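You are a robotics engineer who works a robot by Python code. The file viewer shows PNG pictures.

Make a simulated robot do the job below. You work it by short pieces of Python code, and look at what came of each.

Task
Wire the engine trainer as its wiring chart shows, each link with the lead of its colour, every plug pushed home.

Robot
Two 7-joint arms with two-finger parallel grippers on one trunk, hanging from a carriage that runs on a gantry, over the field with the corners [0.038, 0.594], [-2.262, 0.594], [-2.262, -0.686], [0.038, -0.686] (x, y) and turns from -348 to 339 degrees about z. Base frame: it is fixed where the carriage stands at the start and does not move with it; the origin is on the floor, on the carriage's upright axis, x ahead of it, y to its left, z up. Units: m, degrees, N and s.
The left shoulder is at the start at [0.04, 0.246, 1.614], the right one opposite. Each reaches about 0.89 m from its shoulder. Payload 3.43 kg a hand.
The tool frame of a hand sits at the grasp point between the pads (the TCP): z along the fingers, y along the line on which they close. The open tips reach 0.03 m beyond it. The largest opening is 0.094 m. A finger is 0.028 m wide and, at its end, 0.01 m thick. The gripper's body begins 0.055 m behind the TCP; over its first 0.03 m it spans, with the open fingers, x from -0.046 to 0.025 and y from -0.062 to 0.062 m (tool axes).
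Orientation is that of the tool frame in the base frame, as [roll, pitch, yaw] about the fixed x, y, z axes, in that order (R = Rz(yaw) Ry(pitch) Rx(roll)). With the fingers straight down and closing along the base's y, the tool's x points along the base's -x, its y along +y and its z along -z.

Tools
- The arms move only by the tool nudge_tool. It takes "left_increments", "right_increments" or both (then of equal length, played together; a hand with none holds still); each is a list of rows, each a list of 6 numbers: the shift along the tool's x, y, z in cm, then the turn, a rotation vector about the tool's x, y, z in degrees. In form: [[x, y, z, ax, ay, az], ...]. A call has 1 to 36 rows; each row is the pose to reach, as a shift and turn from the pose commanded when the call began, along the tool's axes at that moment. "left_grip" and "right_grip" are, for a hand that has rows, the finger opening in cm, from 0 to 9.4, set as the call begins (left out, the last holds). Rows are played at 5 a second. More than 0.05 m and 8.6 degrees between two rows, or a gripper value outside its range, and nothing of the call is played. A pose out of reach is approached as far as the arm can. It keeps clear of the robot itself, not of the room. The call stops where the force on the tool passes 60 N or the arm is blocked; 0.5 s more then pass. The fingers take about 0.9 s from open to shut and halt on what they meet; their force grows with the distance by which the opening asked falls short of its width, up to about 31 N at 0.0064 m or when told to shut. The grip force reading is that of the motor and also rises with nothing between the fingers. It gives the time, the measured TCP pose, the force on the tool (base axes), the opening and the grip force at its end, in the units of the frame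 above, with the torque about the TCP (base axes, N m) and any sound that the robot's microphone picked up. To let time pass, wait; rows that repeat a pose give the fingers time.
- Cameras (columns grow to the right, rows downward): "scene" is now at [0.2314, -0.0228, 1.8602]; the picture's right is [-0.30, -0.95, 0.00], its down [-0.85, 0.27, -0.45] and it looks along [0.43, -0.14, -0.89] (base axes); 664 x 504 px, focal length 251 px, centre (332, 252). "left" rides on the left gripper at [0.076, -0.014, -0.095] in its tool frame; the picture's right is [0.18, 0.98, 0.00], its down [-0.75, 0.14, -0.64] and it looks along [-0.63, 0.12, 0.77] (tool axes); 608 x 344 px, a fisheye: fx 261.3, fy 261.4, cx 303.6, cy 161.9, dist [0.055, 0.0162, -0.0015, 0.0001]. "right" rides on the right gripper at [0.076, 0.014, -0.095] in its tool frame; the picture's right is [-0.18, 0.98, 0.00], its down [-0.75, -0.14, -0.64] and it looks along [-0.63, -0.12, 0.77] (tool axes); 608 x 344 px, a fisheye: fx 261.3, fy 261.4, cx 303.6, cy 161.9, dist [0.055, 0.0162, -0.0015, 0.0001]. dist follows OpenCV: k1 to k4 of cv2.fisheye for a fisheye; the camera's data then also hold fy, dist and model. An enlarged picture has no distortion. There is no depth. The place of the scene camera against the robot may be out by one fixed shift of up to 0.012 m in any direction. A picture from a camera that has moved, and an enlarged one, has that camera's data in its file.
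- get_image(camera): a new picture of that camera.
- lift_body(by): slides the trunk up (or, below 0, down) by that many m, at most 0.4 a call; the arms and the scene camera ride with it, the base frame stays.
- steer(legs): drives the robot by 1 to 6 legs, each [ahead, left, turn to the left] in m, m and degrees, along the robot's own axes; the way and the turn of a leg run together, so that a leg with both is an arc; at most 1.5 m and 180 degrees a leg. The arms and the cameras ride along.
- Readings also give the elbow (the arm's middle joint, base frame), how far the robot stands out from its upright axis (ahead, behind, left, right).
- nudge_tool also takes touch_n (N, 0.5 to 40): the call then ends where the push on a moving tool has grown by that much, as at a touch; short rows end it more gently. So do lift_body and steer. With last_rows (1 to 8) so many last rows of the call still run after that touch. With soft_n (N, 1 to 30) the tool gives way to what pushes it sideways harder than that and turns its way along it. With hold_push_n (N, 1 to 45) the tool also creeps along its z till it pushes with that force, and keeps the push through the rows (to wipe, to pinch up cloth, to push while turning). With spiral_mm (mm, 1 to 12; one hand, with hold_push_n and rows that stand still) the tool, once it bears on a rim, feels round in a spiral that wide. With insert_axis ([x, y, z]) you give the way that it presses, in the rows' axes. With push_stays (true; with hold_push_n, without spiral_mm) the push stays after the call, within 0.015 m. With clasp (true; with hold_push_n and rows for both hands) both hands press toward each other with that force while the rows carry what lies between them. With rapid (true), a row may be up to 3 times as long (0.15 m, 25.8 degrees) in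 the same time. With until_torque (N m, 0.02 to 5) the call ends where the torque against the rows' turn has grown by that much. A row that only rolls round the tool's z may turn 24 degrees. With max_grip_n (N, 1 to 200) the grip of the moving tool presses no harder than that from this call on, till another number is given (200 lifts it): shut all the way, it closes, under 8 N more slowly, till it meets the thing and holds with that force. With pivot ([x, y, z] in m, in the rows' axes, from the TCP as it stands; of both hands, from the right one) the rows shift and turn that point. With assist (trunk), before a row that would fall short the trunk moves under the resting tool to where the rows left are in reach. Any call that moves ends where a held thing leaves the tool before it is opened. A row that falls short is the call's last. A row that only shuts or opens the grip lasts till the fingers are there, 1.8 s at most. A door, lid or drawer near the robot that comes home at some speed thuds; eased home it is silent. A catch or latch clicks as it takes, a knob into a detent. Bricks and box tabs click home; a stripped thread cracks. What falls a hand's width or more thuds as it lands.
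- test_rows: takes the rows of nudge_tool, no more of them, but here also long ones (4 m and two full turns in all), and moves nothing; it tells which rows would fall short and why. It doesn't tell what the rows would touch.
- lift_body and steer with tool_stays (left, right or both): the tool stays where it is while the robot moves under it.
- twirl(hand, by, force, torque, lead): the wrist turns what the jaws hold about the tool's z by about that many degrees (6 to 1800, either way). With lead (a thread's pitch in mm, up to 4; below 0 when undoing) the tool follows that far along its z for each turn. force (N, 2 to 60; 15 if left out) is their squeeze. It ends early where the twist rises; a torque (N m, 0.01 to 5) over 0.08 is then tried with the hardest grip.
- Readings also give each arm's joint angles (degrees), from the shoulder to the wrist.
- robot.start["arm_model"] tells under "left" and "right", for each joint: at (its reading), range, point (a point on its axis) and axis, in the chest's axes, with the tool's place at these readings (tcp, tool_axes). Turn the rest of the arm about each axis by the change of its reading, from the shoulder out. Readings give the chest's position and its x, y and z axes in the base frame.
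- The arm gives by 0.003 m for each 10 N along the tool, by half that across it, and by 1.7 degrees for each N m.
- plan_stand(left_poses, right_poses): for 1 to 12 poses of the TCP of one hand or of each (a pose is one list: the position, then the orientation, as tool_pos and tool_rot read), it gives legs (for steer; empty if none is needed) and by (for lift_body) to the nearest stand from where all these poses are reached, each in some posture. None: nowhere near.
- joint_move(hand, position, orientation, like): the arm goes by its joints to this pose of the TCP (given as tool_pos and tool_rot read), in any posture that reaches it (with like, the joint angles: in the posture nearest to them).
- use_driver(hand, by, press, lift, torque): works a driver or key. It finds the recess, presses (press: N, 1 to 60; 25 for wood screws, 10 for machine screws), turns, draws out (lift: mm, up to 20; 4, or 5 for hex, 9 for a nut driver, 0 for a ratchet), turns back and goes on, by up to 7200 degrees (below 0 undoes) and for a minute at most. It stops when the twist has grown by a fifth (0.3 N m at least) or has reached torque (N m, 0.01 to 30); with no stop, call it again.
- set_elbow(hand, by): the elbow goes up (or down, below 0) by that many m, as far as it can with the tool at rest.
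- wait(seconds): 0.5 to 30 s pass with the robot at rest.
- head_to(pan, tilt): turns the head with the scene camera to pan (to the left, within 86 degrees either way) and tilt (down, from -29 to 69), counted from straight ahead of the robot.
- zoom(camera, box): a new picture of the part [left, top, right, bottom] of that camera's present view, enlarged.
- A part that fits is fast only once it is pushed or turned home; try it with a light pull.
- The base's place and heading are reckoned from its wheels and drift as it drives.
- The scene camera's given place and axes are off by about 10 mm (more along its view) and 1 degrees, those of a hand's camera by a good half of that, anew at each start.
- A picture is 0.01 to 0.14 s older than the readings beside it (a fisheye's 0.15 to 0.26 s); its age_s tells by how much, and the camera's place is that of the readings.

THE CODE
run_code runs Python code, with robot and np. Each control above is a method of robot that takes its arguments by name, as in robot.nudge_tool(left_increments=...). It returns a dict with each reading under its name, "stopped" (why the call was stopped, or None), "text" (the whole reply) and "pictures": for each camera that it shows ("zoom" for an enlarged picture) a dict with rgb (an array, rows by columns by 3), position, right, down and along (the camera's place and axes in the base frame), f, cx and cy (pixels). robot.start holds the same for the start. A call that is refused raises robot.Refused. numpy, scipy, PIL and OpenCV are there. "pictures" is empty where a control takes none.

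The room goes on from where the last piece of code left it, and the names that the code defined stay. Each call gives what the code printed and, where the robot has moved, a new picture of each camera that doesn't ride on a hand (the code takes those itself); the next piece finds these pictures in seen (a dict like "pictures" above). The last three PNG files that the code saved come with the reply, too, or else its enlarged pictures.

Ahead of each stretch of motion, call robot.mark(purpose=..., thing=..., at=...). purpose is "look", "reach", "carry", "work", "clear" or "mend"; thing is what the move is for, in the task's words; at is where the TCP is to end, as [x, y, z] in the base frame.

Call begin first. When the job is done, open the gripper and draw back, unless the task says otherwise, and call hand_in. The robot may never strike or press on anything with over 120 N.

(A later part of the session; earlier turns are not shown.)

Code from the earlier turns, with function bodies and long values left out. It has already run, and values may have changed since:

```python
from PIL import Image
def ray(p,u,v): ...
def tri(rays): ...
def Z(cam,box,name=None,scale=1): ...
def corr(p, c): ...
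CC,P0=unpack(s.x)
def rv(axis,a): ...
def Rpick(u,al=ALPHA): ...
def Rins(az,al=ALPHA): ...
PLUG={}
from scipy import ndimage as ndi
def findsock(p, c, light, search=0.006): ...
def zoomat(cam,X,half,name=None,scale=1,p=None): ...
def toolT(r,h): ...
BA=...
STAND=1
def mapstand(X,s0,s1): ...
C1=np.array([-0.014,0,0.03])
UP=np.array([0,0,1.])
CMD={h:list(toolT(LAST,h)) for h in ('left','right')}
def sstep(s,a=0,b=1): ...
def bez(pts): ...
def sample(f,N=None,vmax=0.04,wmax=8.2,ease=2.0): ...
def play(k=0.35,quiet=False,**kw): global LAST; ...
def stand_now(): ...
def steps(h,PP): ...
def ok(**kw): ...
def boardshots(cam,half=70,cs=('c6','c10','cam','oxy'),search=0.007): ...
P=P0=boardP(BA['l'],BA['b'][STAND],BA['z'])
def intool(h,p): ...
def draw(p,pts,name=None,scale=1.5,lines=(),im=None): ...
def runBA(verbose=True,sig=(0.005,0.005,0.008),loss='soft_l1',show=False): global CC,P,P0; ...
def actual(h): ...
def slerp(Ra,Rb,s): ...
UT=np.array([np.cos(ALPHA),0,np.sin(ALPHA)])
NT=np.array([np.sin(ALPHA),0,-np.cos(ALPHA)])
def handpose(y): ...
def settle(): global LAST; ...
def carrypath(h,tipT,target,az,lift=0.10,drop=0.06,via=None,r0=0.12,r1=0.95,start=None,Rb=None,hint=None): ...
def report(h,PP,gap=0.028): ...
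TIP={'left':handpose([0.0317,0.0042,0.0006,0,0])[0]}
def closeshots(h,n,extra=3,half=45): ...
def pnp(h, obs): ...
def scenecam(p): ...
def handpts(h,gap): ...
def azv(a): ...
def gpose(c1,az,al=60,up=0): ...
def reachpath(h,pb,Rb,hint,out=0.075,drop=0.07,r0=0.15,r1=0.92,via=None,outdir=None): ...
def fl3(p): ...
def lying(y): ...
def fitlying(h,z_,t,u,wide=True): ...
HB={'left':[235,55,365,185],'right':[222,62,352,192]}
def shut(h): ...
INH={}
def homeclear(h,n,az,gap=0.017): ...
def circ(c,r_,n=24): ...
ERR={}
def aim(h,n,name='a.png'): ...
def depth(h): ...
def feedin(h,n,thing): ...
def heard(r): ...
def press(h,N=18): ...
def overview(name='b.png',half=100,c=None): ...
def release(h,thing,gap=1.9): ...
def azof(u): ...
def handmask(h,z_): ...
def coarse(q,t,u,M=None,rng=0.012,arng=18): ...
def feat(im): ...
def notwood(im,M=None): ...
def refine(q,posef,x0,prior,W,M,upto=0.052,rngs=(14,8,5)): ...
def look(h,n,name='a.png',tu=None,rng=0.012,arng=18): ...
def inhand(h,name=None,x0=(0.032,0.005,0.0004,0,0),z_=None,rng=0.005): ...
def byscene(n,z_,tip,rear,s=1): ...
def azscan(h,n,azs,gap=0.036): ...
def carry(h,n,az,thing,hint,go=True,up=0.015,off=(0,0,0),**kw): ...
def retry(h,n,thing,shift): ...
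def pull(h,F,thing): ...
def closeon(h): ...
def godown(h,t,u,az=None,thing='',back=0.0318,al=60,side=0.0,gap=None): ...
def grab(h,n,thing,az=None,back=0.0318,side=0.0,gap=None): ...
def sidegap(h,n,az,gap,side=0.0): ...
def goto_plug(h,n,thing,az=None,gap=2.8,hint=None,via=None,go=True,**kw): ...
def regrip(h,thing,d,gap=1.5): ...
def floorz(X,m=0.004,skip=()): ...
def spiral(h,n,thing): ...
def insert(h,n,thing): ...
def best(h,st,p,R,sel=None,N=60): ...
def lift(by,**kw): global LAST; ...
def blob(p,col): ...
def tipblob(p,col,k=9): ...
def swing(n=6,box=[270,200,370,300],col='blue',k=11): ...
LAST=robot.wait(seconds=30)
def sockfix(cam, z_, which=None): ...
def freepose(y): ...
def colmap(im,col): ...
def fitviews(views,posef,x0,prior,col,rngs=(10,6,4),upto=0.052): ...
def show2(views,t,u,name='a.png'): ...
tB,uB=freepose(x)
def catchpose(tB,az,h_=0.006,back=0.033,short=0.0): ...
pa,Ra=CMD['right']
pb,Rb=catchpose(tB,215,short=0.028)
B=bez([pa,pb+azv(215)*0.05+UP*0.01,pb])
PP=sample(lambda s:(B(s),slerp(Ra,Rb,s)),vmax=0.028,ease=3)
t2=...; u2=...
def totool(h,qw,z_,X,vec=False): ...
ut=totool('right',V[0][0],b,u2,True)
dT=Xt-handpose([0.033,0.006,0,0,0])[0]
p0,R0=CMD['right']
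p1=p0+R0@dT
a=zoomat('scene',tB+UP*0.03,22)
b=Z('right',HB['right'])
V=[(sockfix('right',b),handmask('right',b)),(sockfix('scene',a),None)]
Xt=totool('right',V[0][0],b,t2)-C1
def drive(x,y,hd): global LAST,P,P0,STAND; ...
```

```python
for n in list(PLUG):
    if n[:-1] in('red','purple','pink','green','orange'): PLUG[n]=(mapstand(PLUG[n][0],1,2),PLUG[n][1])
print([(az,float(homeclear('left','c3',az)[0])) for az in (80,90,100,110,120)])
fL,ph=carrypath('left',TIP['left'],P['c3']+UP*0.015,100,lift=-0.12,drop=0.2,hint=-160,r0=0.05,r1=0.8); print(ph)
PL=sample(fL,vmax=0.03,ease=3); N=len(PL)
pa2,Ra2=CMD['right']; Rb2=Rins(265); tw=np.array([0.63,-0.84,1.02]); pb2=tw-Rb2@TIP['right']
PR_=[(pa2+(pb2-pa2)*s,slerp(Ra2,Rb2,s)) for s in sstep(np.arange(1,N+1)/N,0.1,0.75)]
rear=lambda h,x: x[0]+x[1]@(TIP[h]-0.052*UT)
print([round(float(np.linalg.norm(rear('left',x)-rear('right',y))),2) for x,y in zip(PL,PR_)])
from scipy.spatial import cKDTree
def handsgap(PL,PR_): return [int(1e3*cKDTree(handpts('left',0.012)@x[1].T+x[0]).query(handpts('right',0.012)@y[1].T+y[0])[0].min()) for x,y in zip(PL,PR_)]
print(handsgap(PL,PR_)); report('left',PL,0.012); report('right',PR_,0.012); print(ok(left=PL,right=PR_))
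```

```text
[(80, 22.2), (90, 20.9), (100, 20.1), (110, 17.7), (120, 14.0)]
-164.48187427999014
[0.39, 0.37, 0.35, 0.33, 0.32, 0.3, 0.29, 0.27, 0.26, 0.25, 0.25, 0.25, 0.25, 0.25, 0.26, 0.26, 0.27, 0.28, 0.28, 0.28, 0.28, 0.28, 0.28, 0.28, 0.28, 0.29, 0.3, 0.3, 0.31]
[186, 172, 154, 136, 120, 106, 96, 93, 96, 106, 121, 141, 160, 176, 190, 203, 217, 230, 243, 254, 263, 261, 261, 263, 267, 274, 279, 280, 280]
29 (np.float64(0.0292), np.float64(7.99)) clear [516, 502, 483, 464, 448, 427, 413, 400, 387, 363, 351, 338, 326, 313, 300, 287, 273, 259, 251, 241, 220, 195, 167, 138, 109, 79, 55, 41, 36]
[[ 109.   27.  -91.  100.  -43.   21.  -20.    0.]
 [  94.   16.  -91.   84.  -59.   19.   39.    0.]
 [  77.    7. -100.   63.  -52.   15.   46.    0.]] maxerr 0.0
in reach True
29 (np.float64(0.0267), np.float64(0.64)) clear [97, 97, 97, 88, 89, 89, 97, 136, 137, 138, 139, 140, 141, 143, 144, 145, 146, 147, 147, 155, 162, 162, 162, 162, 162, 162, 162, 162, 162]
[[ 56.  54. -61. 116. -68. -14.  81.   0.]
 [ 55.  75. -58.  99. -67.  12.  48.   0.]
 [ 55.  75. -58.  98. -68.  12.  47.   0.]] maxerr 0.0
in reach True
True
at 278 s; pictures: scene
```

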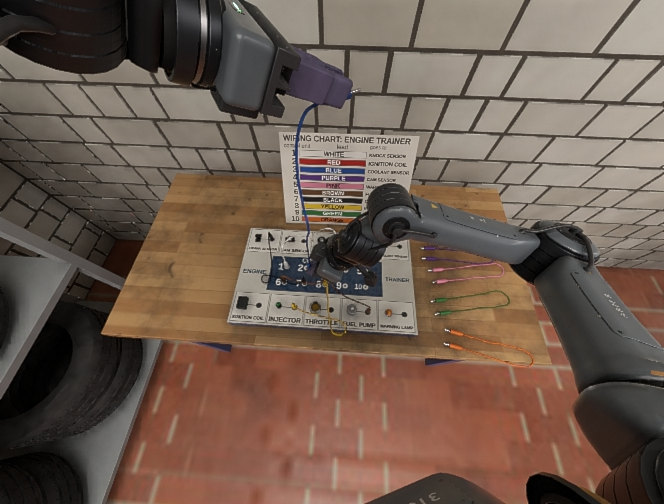

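```python
PR_=[(pa2+(pb2-pa2)*s,slerp(Ra2,Rb2,s)) for s in sstep(np.arange(1,N+1)/N,0.03,0.6)]
print(max(np.linalg.norm(rear('left',x)-rear('right',y)) for x,y in zip(PL,PR_)),min(handsgap(PL,PR_)),steps('right',PR_))
def aim(h,n,name='a.png'):
    out,ob=closeshots(h,n); pw,Rw,x,e=pnp(h,ob) if ob else (*actual(h),np.zeros(6),9)
    z_=Z(h,[HB[h][0],HB[h][1]-18,HB[h][2],HB[h][3]-18]); I=inhand(h,x0=INH[h],z_=z_,rng=0.0025); qt=intool(h,z_)
    ERR[h]=pw+Rw@TIP[h]-P[n]; print('seen',list(out),'pose fix',(x[:3]*1e3).round(1),np.degrees(x[3:]).round(2),round(e,2),'tip-socket',(ERR[h]*1e3).round(1))
    draw(qt,[Rw.T@(P[n]-pw)],scale=1,im=I)
    zs_=zoomat('scene',P[n]+UP*0.02,40); qs_=corr(zs_,CC['scene']); f_=findsock(qs_,P[n].copy(),n[1].isdigit(),0.003)
    if f_ is not None and f_[3]>0.7: qs_['position']=qs_['position']-(f_[0]-P[n])
    tip=pw+Rw@TIP[h]; im=Image.new('RGB',(1272,608)); im.paste(I,(0,0)); im.paste(draw(qs_,[P[n],tip,tip+UP*0.052],scale=1),(608,0)); im.save(name)
    return n in out
def overview(name='b.png',half=100,c=None): return zoomat('scene',np.array([0.55,-0.64,0.88]) if c is None else np.array(c),half,name,1.6)
if ok(left=PL,right=PR_):
    robot.mark(purpose='carry',thing='blue lead, to control unit 3 and the coolant sensor',at=fl3(PL[-1][0]))
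    r=play(left=PL,right=PR_,k=0.6); settle(); print(aim('left','c3')); ov=overview()
```

```text
0.3860453291630629 122 (np.float64(0.0304), np.float64(0.73))
t 284.7 stop None left pos [0.5578, -0.5426, 0.9575] F [-0.4, -0.2, 0.3] gap 0.01 30.8 q [76, 7, -100, 62, -52, 15, 45] chest z 1.3678
  > left joints allow a turn about the tool's z of: [250.0, -160.0]
  > right joints allow a turn about the tool's z of: [120.0, -220.0]
  off mm [ 0.8  1.3 -0.6] deg 0.3
t 284.7 stop None right pos [0.6271, -0.8609, 1.0708] F [0.4, -0.2, -0.9] gap 0.01 31.4 q [54, 75, -57, 98, -68, 12, 47] chest z 1.3678
  > left joints allow a turn about the tool's z of: [250.0, -160.0]
  > right joints allow a turn about the tool's z of: [120.0, -220.0]
  off mm [-1.3 -0.5  0.3] deg 0.17
in hand [34.2  4.5  0.4] score 1.01
seen ['cam', 'c9', 'c10'] pose fix [ 0.5 -1.1 -0.6] [-0.02 -0.05  0.03] 0.29 tip-socket [ 1.4 -0.3 14.4]
False
at 285 s; pictures: scene, a.png, b.png
```

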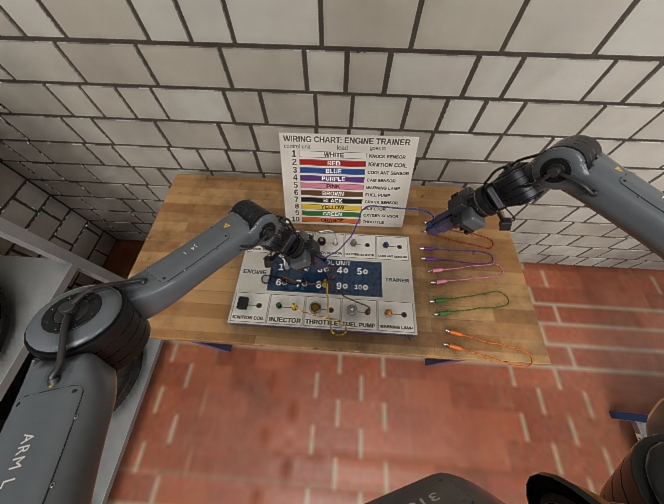

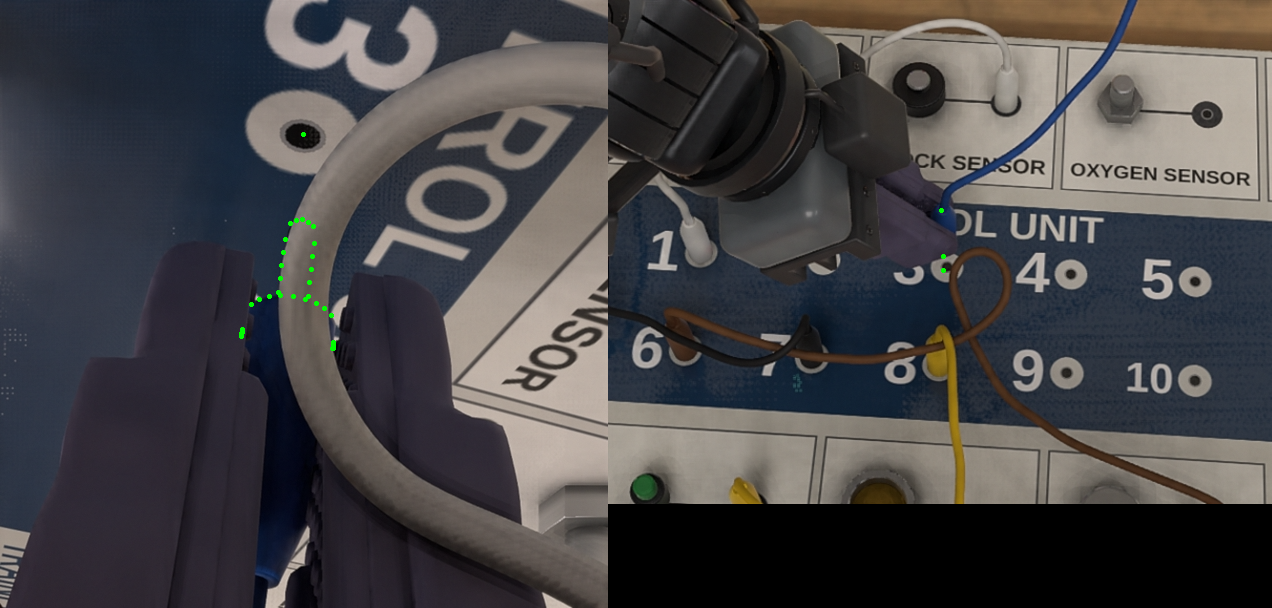

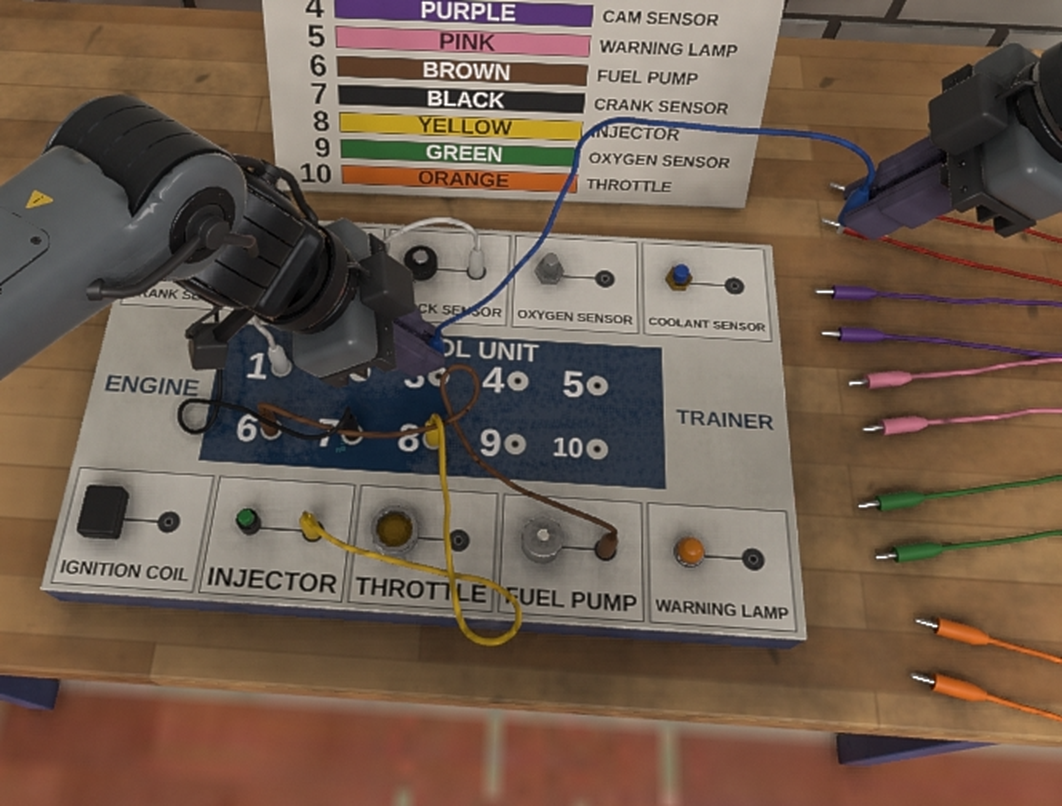

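```python
print(insert('left','c3','blue plug into control unit 3'))
```

```text
fed 6.8 stop False F [0.4, -2.8, 3.1]
pressed 17.6 F [-5.1, -1.2, 17.4] ['heard: snap'] None
pulled: depth 17.4 F [2.9, -2.6, 0.4] []
True
at 290 s; pictures: scene, a.png
```

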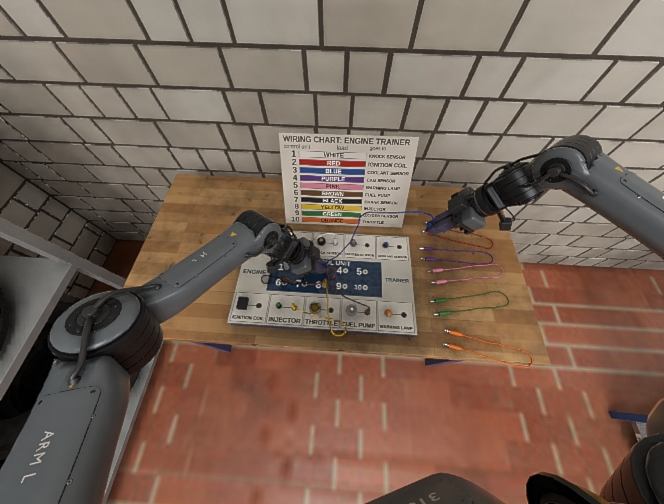

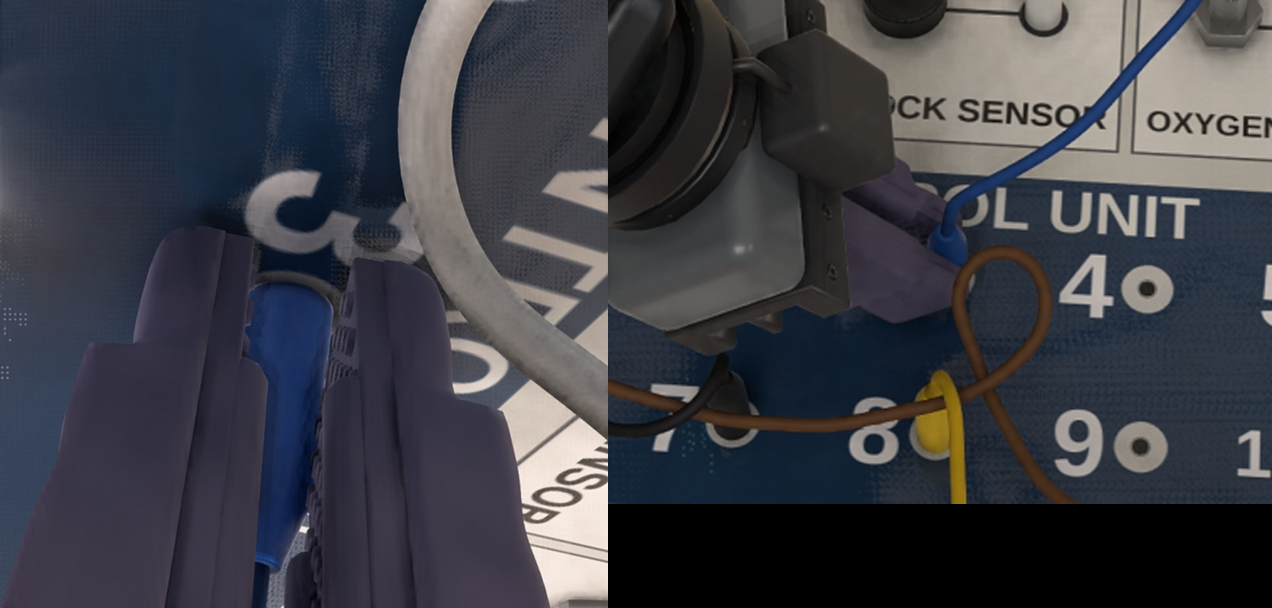

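```python
def pull(h,F,thing):
    d0=depth(h); robot.mark(purpose='work',thing=thing+', light pull',at=fl3(CMD[h][0]))
    for rows in ((0.65,1,1,1),(1,1,1)):
        p0,R0=CMD[h]; rise=(F+3.5)*0.00041
        r=play(**{h:[(p0+UP*rise*s,R0) for s in rows]},quiet=True,k=1.0); F=r[h+'_wrist_force'][2]
        print('pulled: depth',round(depth(h),1),'F',r[h+'_wrist_force'],heard(r))
        if F<-1.2 or d0-depth(h)>1.5: break
    return d0-depth(h)<1.8
p0,R0=CMD['left']; r=play(left=[(p0+UP*0.0016,R0)]*3,quiet=True,k=1.0); print(depth('left'),r['left_wrist_force'])
release('left','blue plug in control unit 3',1.7)
fL,ph=reachpath('left',np.array([0.39,-0.36,1.13]),Rins(155),-50,out=0.09,drop=0.0,outdir=0.35*azv(100)+0.94*UP,r0=0.3,r1=0.99); PL=sample(fL,vmax=0.03); N=len(PL)
pa2,Ra2=CMD['right']; pb2=P['cool']+UP*0.015-Ra2@TIP['right']; B=bez([pa2,pb2+UP*0.08,pb2]); PR_=[(B(s),Ra2) for s in sstep(np.arange(1,N+1)/N)]
print(homeclear('right','cool',265)); o1=report('left',PL,0.017); o2=report('right',PR_,0.012)
if o1 and o2:
    robot.mark(purpose='carry',thing='blue lead, second plug to the coolant sensor',at=fl3(pb2))
    r=play(left=PL,right=PR_,k=0.6); settle(); print(aim('right','cool')); ov=overview()
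```

```text
16.984446192500723 [2.2, -2.3, -4.6]
released 0.0168 [0.7, -1.0, 0.3] []
(np.float64(28.4), 'cool')
14 (np.float64(0.0289), np.float64(7.16)) clear [-20, 0, 58, 64, 60, 86, 122, 117, 162, 162, 191, 201, 207, 202]
[[ 81.  19. -94.  78. -58.  12.  51.   0.]
 [ 83.  44. -86. 113. -64.  -5.  89.   0.]
 [ 83.  58. -83. 129. -66. -14. 111.   0.]] maxerr 0.0
in reach True
14 (np.float64(0.0136), np.float64(0.0)) clear [161, 158, 146, 139, 124, 113, 101, 89, 75, 62, 51, 41, 35, 32]
[[ 54.  70. -59.  93. -67.  10.  45.   0.]
 [ 51.  64. -62.  85. -62.   8.  40.   0.]
 [ 50.  62. -63.  81. -59.   7.  38.   0.]] maxerr 0.0
in reach True
t 295.3 stop None left pos [0.3894, -0.3599, 1.1324] F [-0.5, -0.9, -0.5] gap 0.0168 0.0 q [83, 58, -82, 129, -66, -14, 111] chest z 1.3699
  > left joints allow a turn about the tool's z of: [280.0, -60.0]
  > right joints allow a turn about the tool's z of: [140.0, -220.0]
  off mm [-0.6  0.1  2.4] deg 0.1
t 295.3 stop None right pos [0.6556, -0.8213, 0.954] F [-0.1, 0.0, -0.1] gap 0.01 31.7 q [49, 62, -62, 81, -59, 7, 38] chest z 1.3699
  > left joints allow a turn about the tool's z of: [280.0, -60.0]
  > right joints allow a turn about the tool's z of: [140.0, -220.0]
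  off mm [-0.1  1.1 -0.9] deg 0.07
in hand [31.4  6.7  0.2] score 1.59
seen ['cool', 'c5', 'c4', 'c10'] pose fix [ 0.6 -1.2  1. ] [0.02 0.   0.16] 0.38 tip-socket [ 0.5 -0.5 15.6]
True
at 296 s; pictures: scene, a.png, b.png
```

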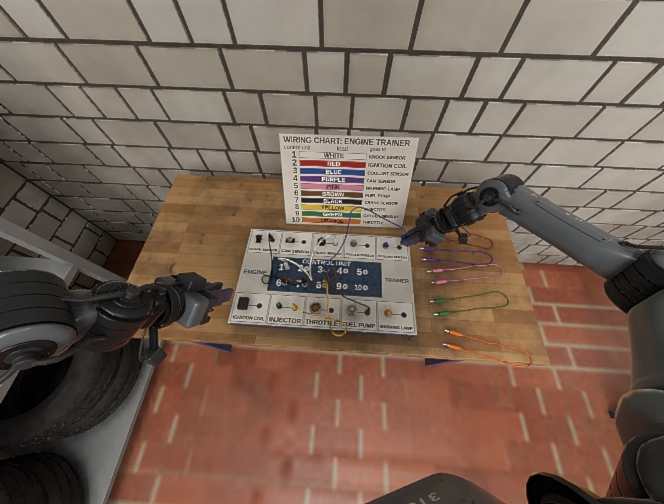

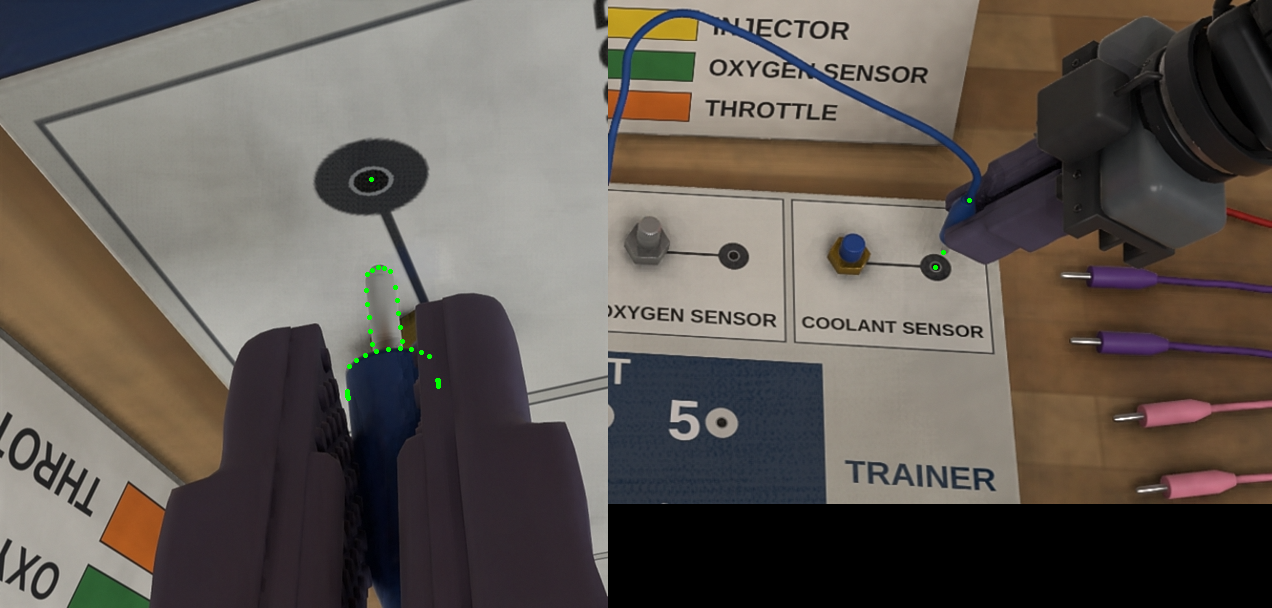

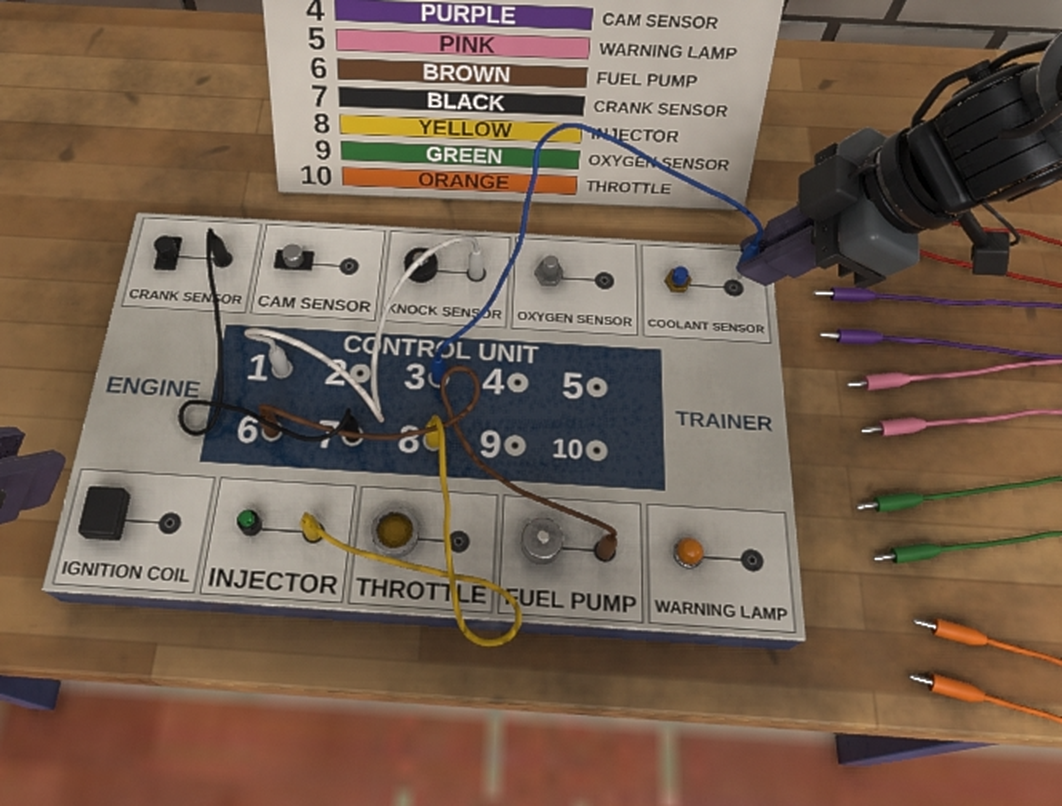

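```python
print(insert('right','cool','blue plug into the coolant sensor'))
zoomat('scene',P['c2']+UP*0.02,36,'b.png',1.4); zoomat('left',P['c2']+UP*0.02,50,'c.png',1.2)
```

```text
fed 4.4 stop False F [-3.1, 0.8, 2.6]
pressed 14.9 F [-10.3, -1.3, 19.6] ['heard: snap'] None
pulled: depth 14.9 F [-0.7, -0.2, -4.6] []
True
at 300 s; pictures: scene, a.png, b.png, c.png
```

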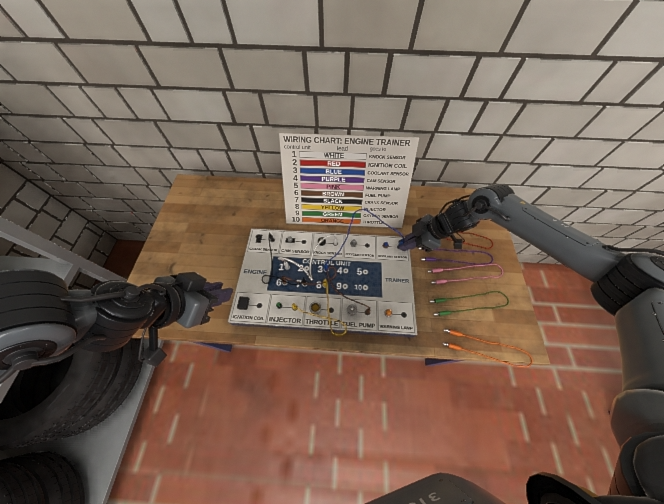

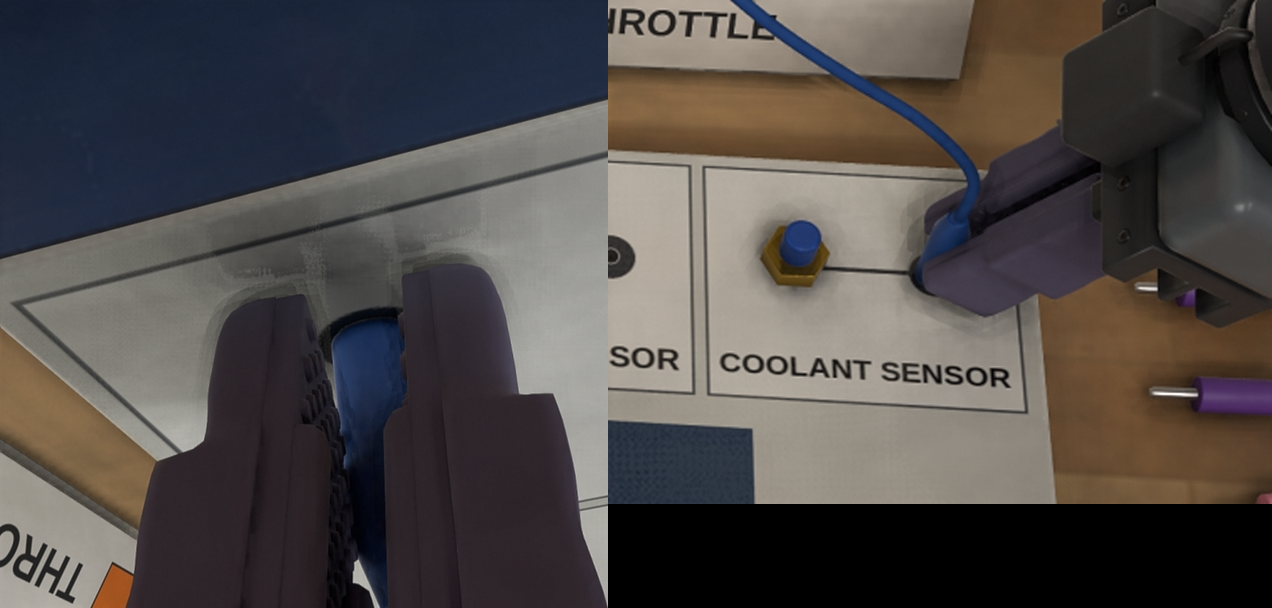

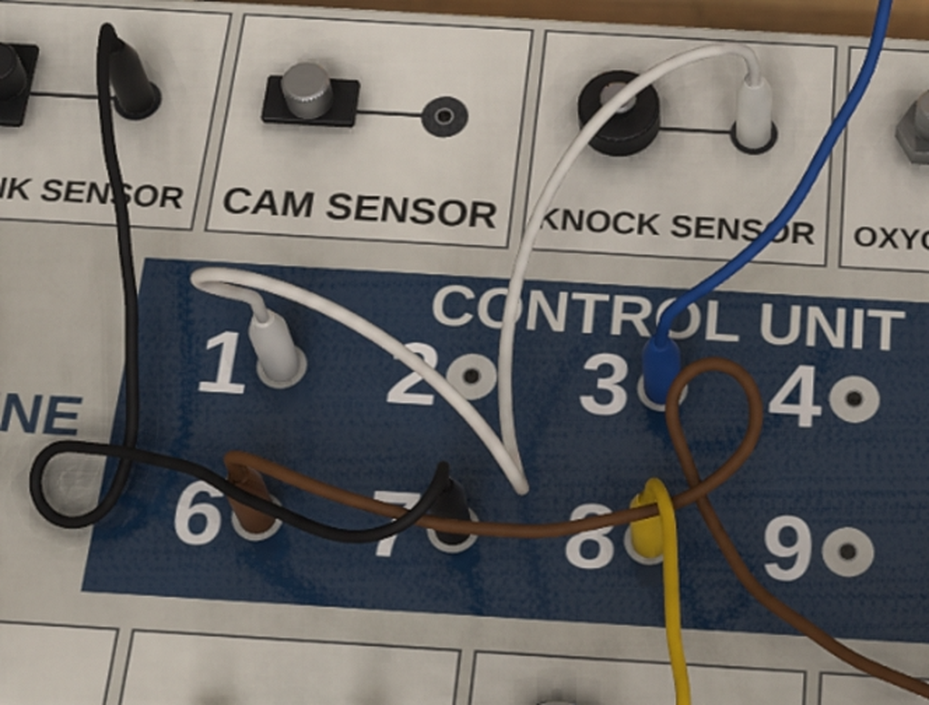

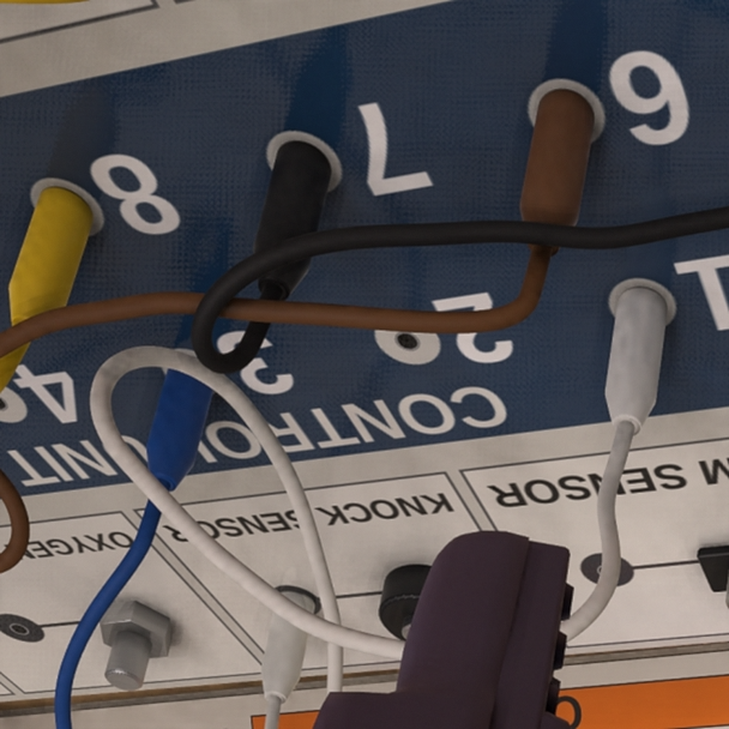

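```python
st=stand_now(); print(st)
zR=zoomat('scene',np.array([0.62,-0.97,0.855]),62,'a.png',1.6)
t,u=PLUG['red1']; print(t,azof(u),PLUG['red2'][0])
for zc in (1.25,1.21):
    for az in (75,85,92): print(zc,az,best('right',st[:3]+(zc,),*gpose(t-0.036*u+0.004*azv(az),az),sel=lambda Q:Q[:,6]<0))
for n in ('purple1','purple2','pink1','pink2','green1','green2','orange1','orange2'):
    t,u=PLUG[n]; print(n,t.round(3),round(azof(u)),[best('right',st[:3]+(zc,),*gpose(t-0.032*u,azof(u)),sel=lambda Q:Q[:,6]<0,N=30) for zc in (1.37,1.32)])
```

```text
(0.0335, -0.667, np.float64(21.168326836921487), 1.3697)
[ 0.75256928 -0.89714126  0.85272505] 73.12214915166412 [ 0.79100752 -0.90753015  0.85272505]
1.25 75 ([65, 68, -103, 58, -4, 56, -119], 37)
1.25 85 ([69, 60, -114, 44, 7, 70, -114], 24)
1.25 92 ([67, 54, -112, 32, -1, 81, -123], 12)
1.21 75 ([67, 72, -96, 63, -17, 54, -126], 42)
1.21 85 ([78, 65, -118, 52, -2, 68, -118], 29)
1.21 92 ([76, 59, -120, 42, 5, 78, -115], 22)
purple1 [ 0.64  -0.885  0.853] 89 [([51, 59, -112, 49, 22, 63, -116], 29), ([48, 68, -87, 61, -23, 60, -147], 24)]
purple2 [ 0.68  -0.884  0.853] 90 [([50, 48, -94, 26, -26, 75, -154], 5), ([56, 61, -98, 48, -16, 67, -141], 28)]
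pink1 [ 0.555 -0.91   0.853] 100 [([55, 67, -120, 61, 13, 66, -133], 27), ([53, 75, -100, 70, -24, 63, -157], 15)]
pink2 [ 0.595 -0.902  0.853] 99 [([53, 61, -113, 51, 8, 71, -133], 31), ([67, 68, -123, 63, 5, 68, -133], 23)]
green1 [ 0.453 -0.908  0.853] 100 [([21, 78, -76, 81, -20, 55, -163], 9), ([56, 86, -112, 91, -12, 55, -155], 17)]
green2 [ 0.492 -0.899  0.853] 100 [([55, 74, -120, 76, 5, 58, -143], 27), ([79, 80, -138, 86, 0, 57, -144], 8)]
orange1 [ 0.369 -0.922  0.853] 77 [([-3, 86, -85, 99, 34, 36, -137], 34), ([-14, 95, -75, 107, 36, 35, -136], 35)]
orange2 [ 0.409 -0.931  0.853] 76 [([-9, 86, -72, 95, 30, 39, -134], 37), ([-16, 94, -67, 103, 35, 37, -132], 40)]
at 300 s; pictures: a.png
```

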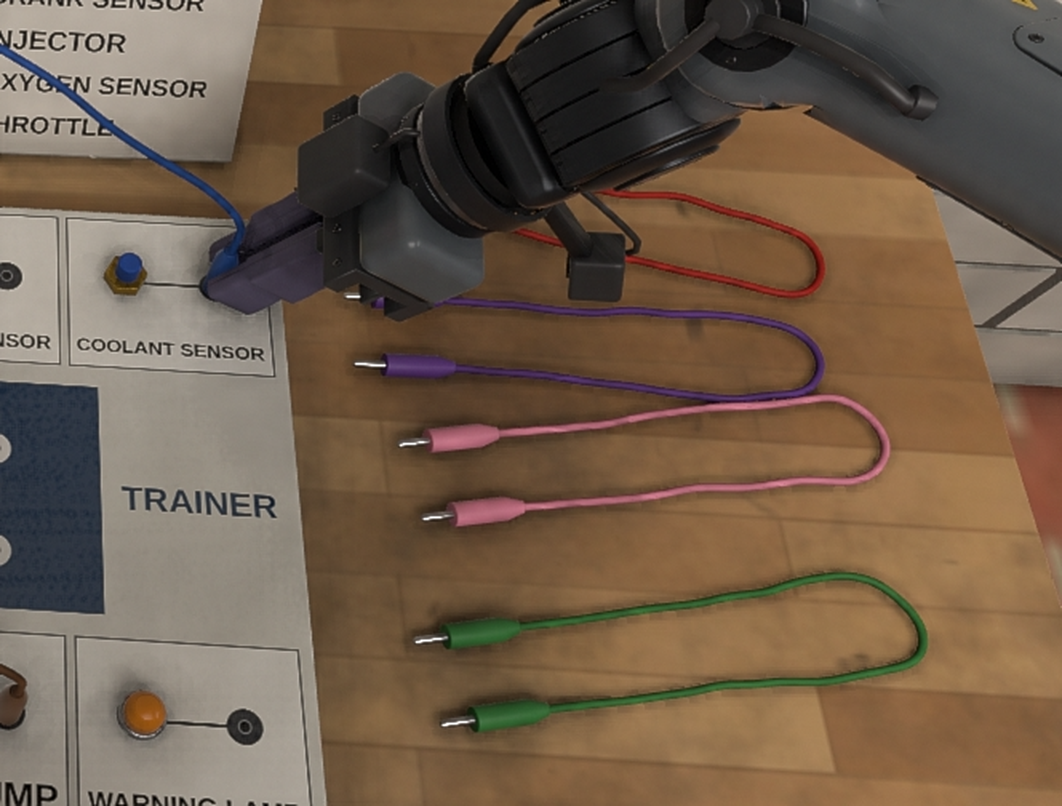

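```python
t,u=PLUG['red1']
for zc in (1.37,1.34,1.31):
    for az in (73,65,58): print(zc,az,best('right',st[:3]+(zc,),*gpose(t-0.036*u+0.004*azv(az),az),sel=lambda Q:Q[:,6]<0,N=40))
```

```text
1.37 73 ([46, 46, -90, 23, 1, 67, -122], 2)
1.37 65 ([39, 54, -69, 39, -18, 51, -137], 18)
1.37 58 ([35, 59, -73, 50, -1, 41, -121], 30)
1.34 73 ([50, 54, -101, 36, 17, 60, -106], 16)
1.34 65 ([44, 61, -83, 50, -1, 48, -120], 29)
1.34 58 ([36, 64, -72, 58, -3, 38, -120], 37)
1.31 73 ([48, 60, -78, 45, -23, 56, -138], 24)
1.31 65 ([55, 65, -103, 56, 13, 45, -107], 36)
1.31 58 ([41, 68, -79, 64, 0, 36, -115], 44)
at 300 s; pictures: none, as the robot has not moved
```

```python
release('right','blue plug in the coolant sensor',1.8)
goto_plug('right','red1','red lead, first plug',az=63,gap=2.6,hint=-150,drop=0.05,out=0.07)
```

```text
released 0.018 [0.3, -0.4, -0.4] []
roll -164
24 (np.float64(0.0287), np.float64(8.1)) clear [10, 34, 50, 61, 65, 80, 83, 91, 99, 100, 101, 102, 100, 97, 95, 92, 89, 86, 83, 79, 74, 67, 56, 46]
[[  47.   73.  -65.   86.  -43.   18.  -18.    0.]
 [  45.   75.  -73.   78.  -22.   30.  -80.    0.]
 [  42.   64.  -80.   56.   -3.   44. -120.    0.]] maxerr 0.0
in reach True
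t 306.9 stop None right pos [0.7355, -0.9455, 0.9232] F [-0.9, 0.3, -0.1] gap 0.0257 0.0 q [41, 65, -78, 57, -4, 43, -121] chest z 1.3699
  > right joints allow a turn about the tool's z of: [360.0, -100.0]
  off mm [ 0.2 -0.6  0.9] deg 0.12
red1 [ 0.7486 -0.8915  0.855 ] az 74.0 moved [-4.   5.6  2.3] score 0.99 fit 1.57 38
at 307 s; pictures: scene, a.png
```

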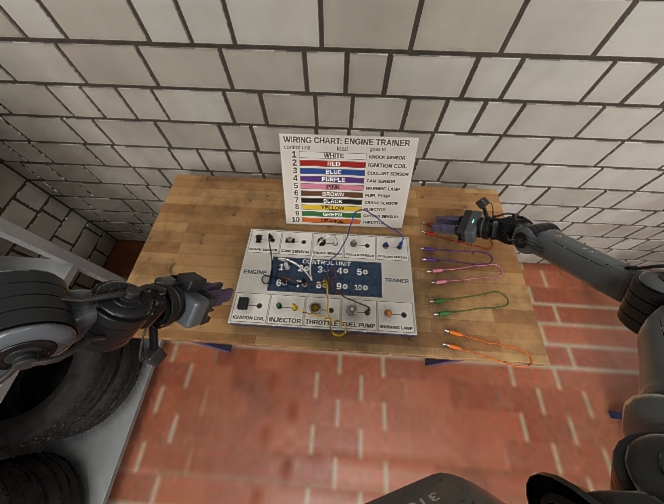

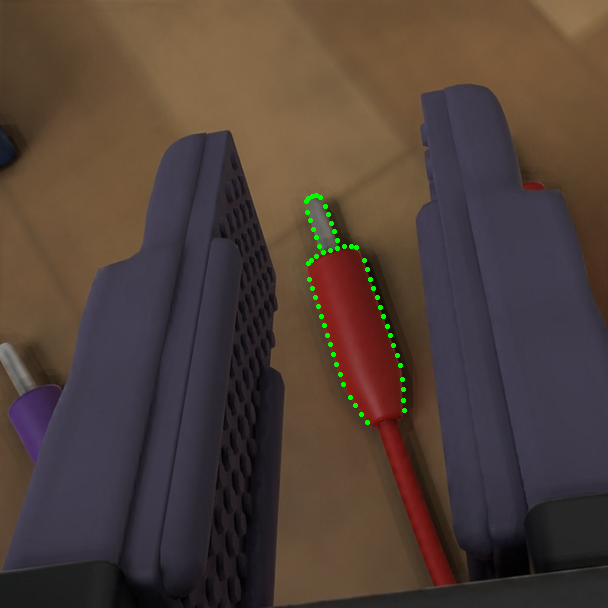

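```python
def hangpath(h,over,HANG,uaz,via):
    pa,Ra=CMD[h]; Rb=Rpick(azv(uaz)); o=np.array([over[0],over[1],0])
    B=bez([pa,pa+UP*0.25,o+UP*1.40,o+UP*1.53,np.array([via[0],via[1],1.50]),HANG])
    PP=sample(lambda s:(B(s),slerp(Ra,Rb,sstep(s,0.2,1))),vmax=0.04,ease=6.5); print(np.array([p for p,R in PP])[::3].round(2).tolist()); return PP
def hang(h,thing,over,HANG,uaz,via):
    PP=hangpath(h,over,HANG,uaz,via)
    if not report(h,PP,0.012): return False
    robot.mark(purpose='carry',thing=thing,at=fl3(HANG)); r=play(**{h:PP},k=0.6); return not r['stopped']
def waitstill(c,col,box=40):
    global LAST
    for i in range(12):
        LAST=robot.wait(seconds=6 if i==0 else 3); U=[]
        for j in range(3):
            if j: LAST=robot.wait(seconds=0.5)
            a=zoomat('scene',c,box); U.append(ndi.gaussian_filter(a['rgb'].astype(float),(2,2,0)))
        d=max((np.abs(U[j]-U[j-1]).max(-1)>30).sum() for j in(1,2)); print(LAST['clock'],int(d),end='; ')
        if d<60: break
    print(); return a
HANG=np.array([0.46,-0.53,1.47])
if grab('right','red1','red lead, first plug',az=64,back=0.032) and hang('right','red lead, lifted so that its other plug hangs',(0.77,-0.95),HANG,100,(0.45,-0.85)):
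    a=waitstill(HANG+np.array([0,-0.045,-0.44]),'red'); guess=HANG+np.array([0,-0.045,-0.44])
    a=zoomat('scene',guess,22); b=zoomat('left',guess,36)
    im=Image.new('RGB',(1272,608)); im.paste(Image.fromarray(b['rgb']),(0,0)); im.paste(Image.fromarray(a['rgb']),(608,0)); im.save('a.png')
```

```text
body clear 14
corner z 0.8498 touched True [-0.1, -0.3, 0.7]
gap 0.0099 30.6
in hand [32.7  4.5 -0.2] score 1.41
[[0.73, -0.94, 0.88], [0.73, -0.94, 0.93], [0.74, -0.94, 1.02], [0.74, -0.94, 1.14], [0.74, -0.94, 1.26], [0.72, -0.93, 1.37], [0.65, -0.88, 1.46], [0.57, -0.81, 1.49], [0.5, -0.71, 1.49], [0.46, -0.6, 1.48], [0.46, -0.54, 1.47]]
33 (np.float64(0.0392), np.float64(3.56)) clear [4, 13, 28, 49, 76, 109, 149, 188, 227, 266, 305, 345, 384, 423, 461, 498, 531, 560, 581, 568, 565, 570, 572, 572, 570, 567, 552, 561, 556, 542, 541, 550, 549]
[[  70.   85.  -69.   82.  -42.   38. -120.    0.]
 [ 121.   77.  -77.  106.  -67.   51. -100.    0.]
 [ 113.   49.  -76.  113.  -46.   27.  -74.    0.]] maxerr 0.0
in reach True
t 319.7 stop None right pos [0.4608, -0.5279, 1.4707] F [0.4, 1.2, 0.2] gap 0.0099 30.8 q [118, 49, -82, 114, -42, 28, -72] chest z 1.3695
  > right joints allow a turn about the tool's z of: [250.0, -110.0]
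  off mm [0.8 2.1 0.7] deg 0.16
327.0 0;
at 327 s; pictures: scene, b.png, a.png
```

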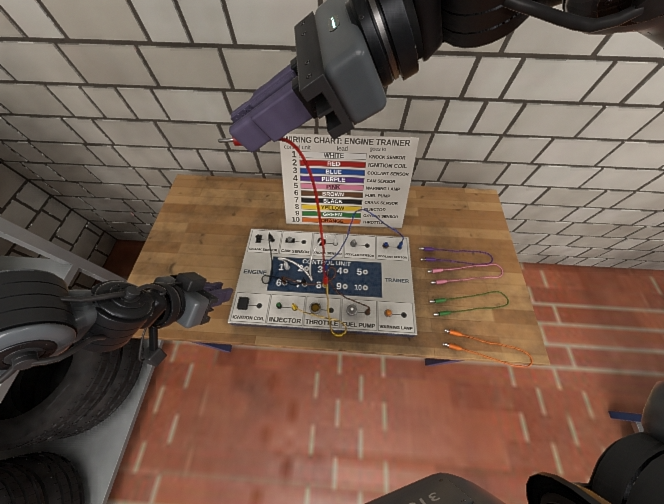

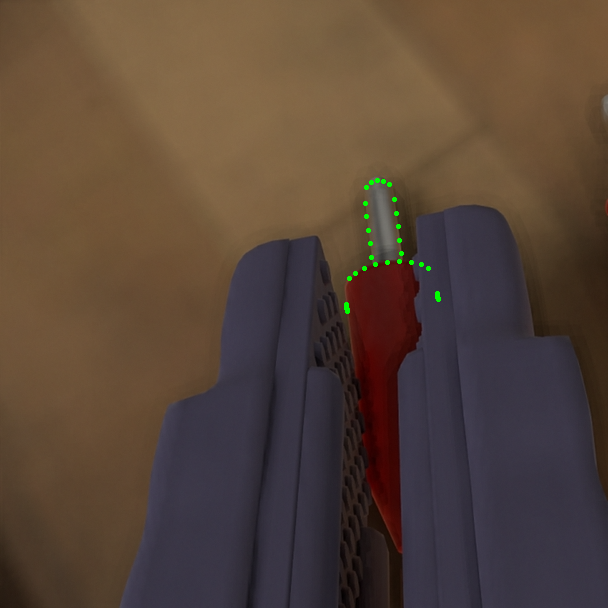

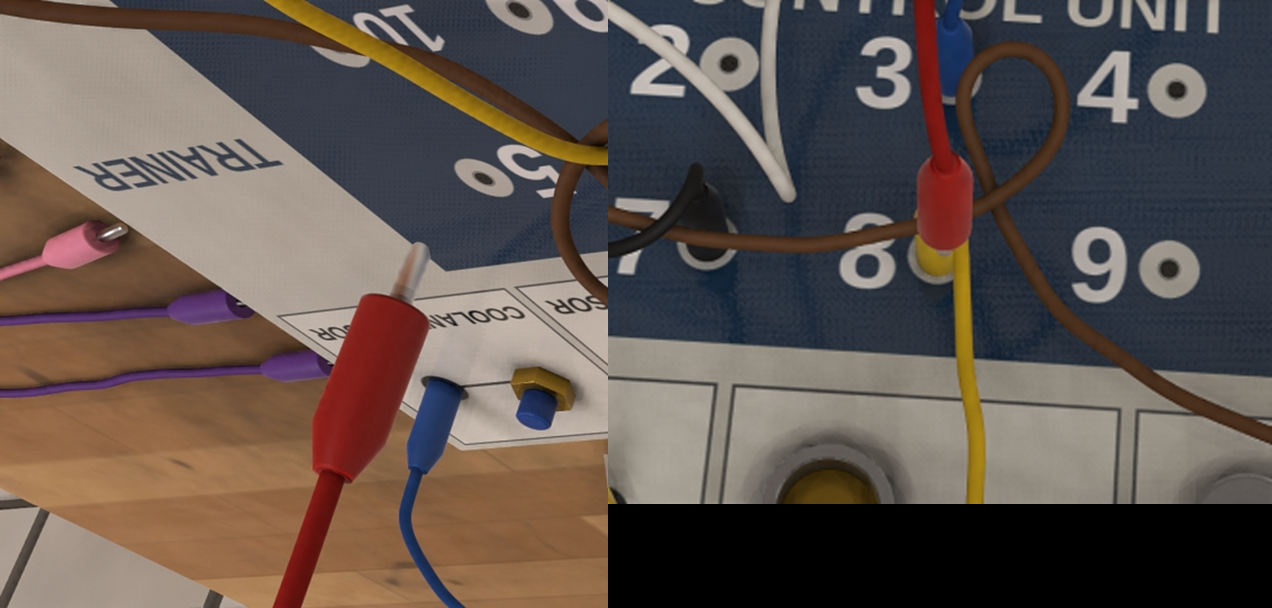

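```python
import inspect
boardshots('left',45,cs=('cam','knock','oxy','c4','c9','thr','c5')); boardshots('scene',55)
qa,qb=sockfix('scene',a),sockfix('left',b)
im=Image.new('RGB',(a['rgb'].shape[1]+b['rgb'].shape[1],608)); im.paste(Image.fromarray(a['rgb']),(0,0)); im.paste(Image.fromarray(b['rgb']),(a['rgb'].shape[1],0)); im.save('a.png')
print(a['rgb'].shape,b['rgb'].shape)
```

```text
left {'cam': [-0.5, 0.3], 'oxy': [-0.2, -0.1], 'c4': [-0.4, 0.0], 'c5': [-0.3, 0.1], 'c9': [-0.4, 0.1], 'thr': [-0.6, 0.2]}
scene {'cam': [1.8, -1.6], 'c1': [2.0, -1.3], 'c2': [1.9, -1.3], 'c4': [1.8, -1.5], 'c9': [1.7, -1.5], 'ign': [1.9, -1.3], 'oxy': [1.6, -1.5], 'c5': [1.7, -1.3], 'c10': [1.8, -1.3], 'thr': [1.8, -1.6], 'warn': [1.5, -1.3]}
(504, 664, 3) (608, 608, 3)
at 327 s; pictures: a.png
```

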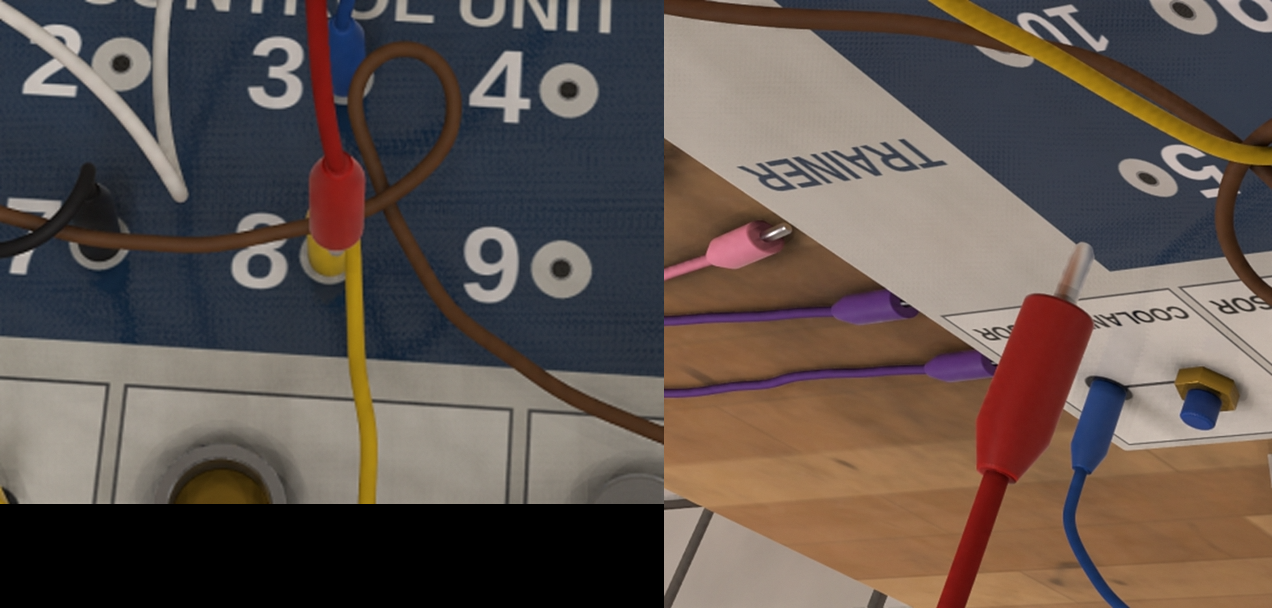

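```python
r_,e=tri([ray(qa,336,165),ray(qb,333,472)]); t_,e2=tri([ray(qa,336,252),ray(qb,421,243)])
print(r_.round(4),np.round(e,4),t_.round(4),np.round(e2,4),np.linalg.norm(t_-r_))
u_=(t_-r_)/np.linalg.norm(t_-r_)
V=[(qa,None),(qb,None)]
x,e=fitviews(V,freepose,np.r_[t_,u_[:2]/-u_[2]],np.array([0.003]*3+[0.1]*2),'red'); tB,uB=freepose(x); print(tB.round(4),uB.round(3),e)
show2(V,tB,uB)
```

```text
[ 0.4694 -0.5749  1.0555] [0.0001 0.0001] [ 0.4687 -0.5737  1.0039] [0.0001 0.0001] 0.05152683907680719
[ 0.4691 -0.5739  1.0043] [-0.005  0.023 -1.   ] 0.23476964020242955
at 327 s; pictures: a.png
```

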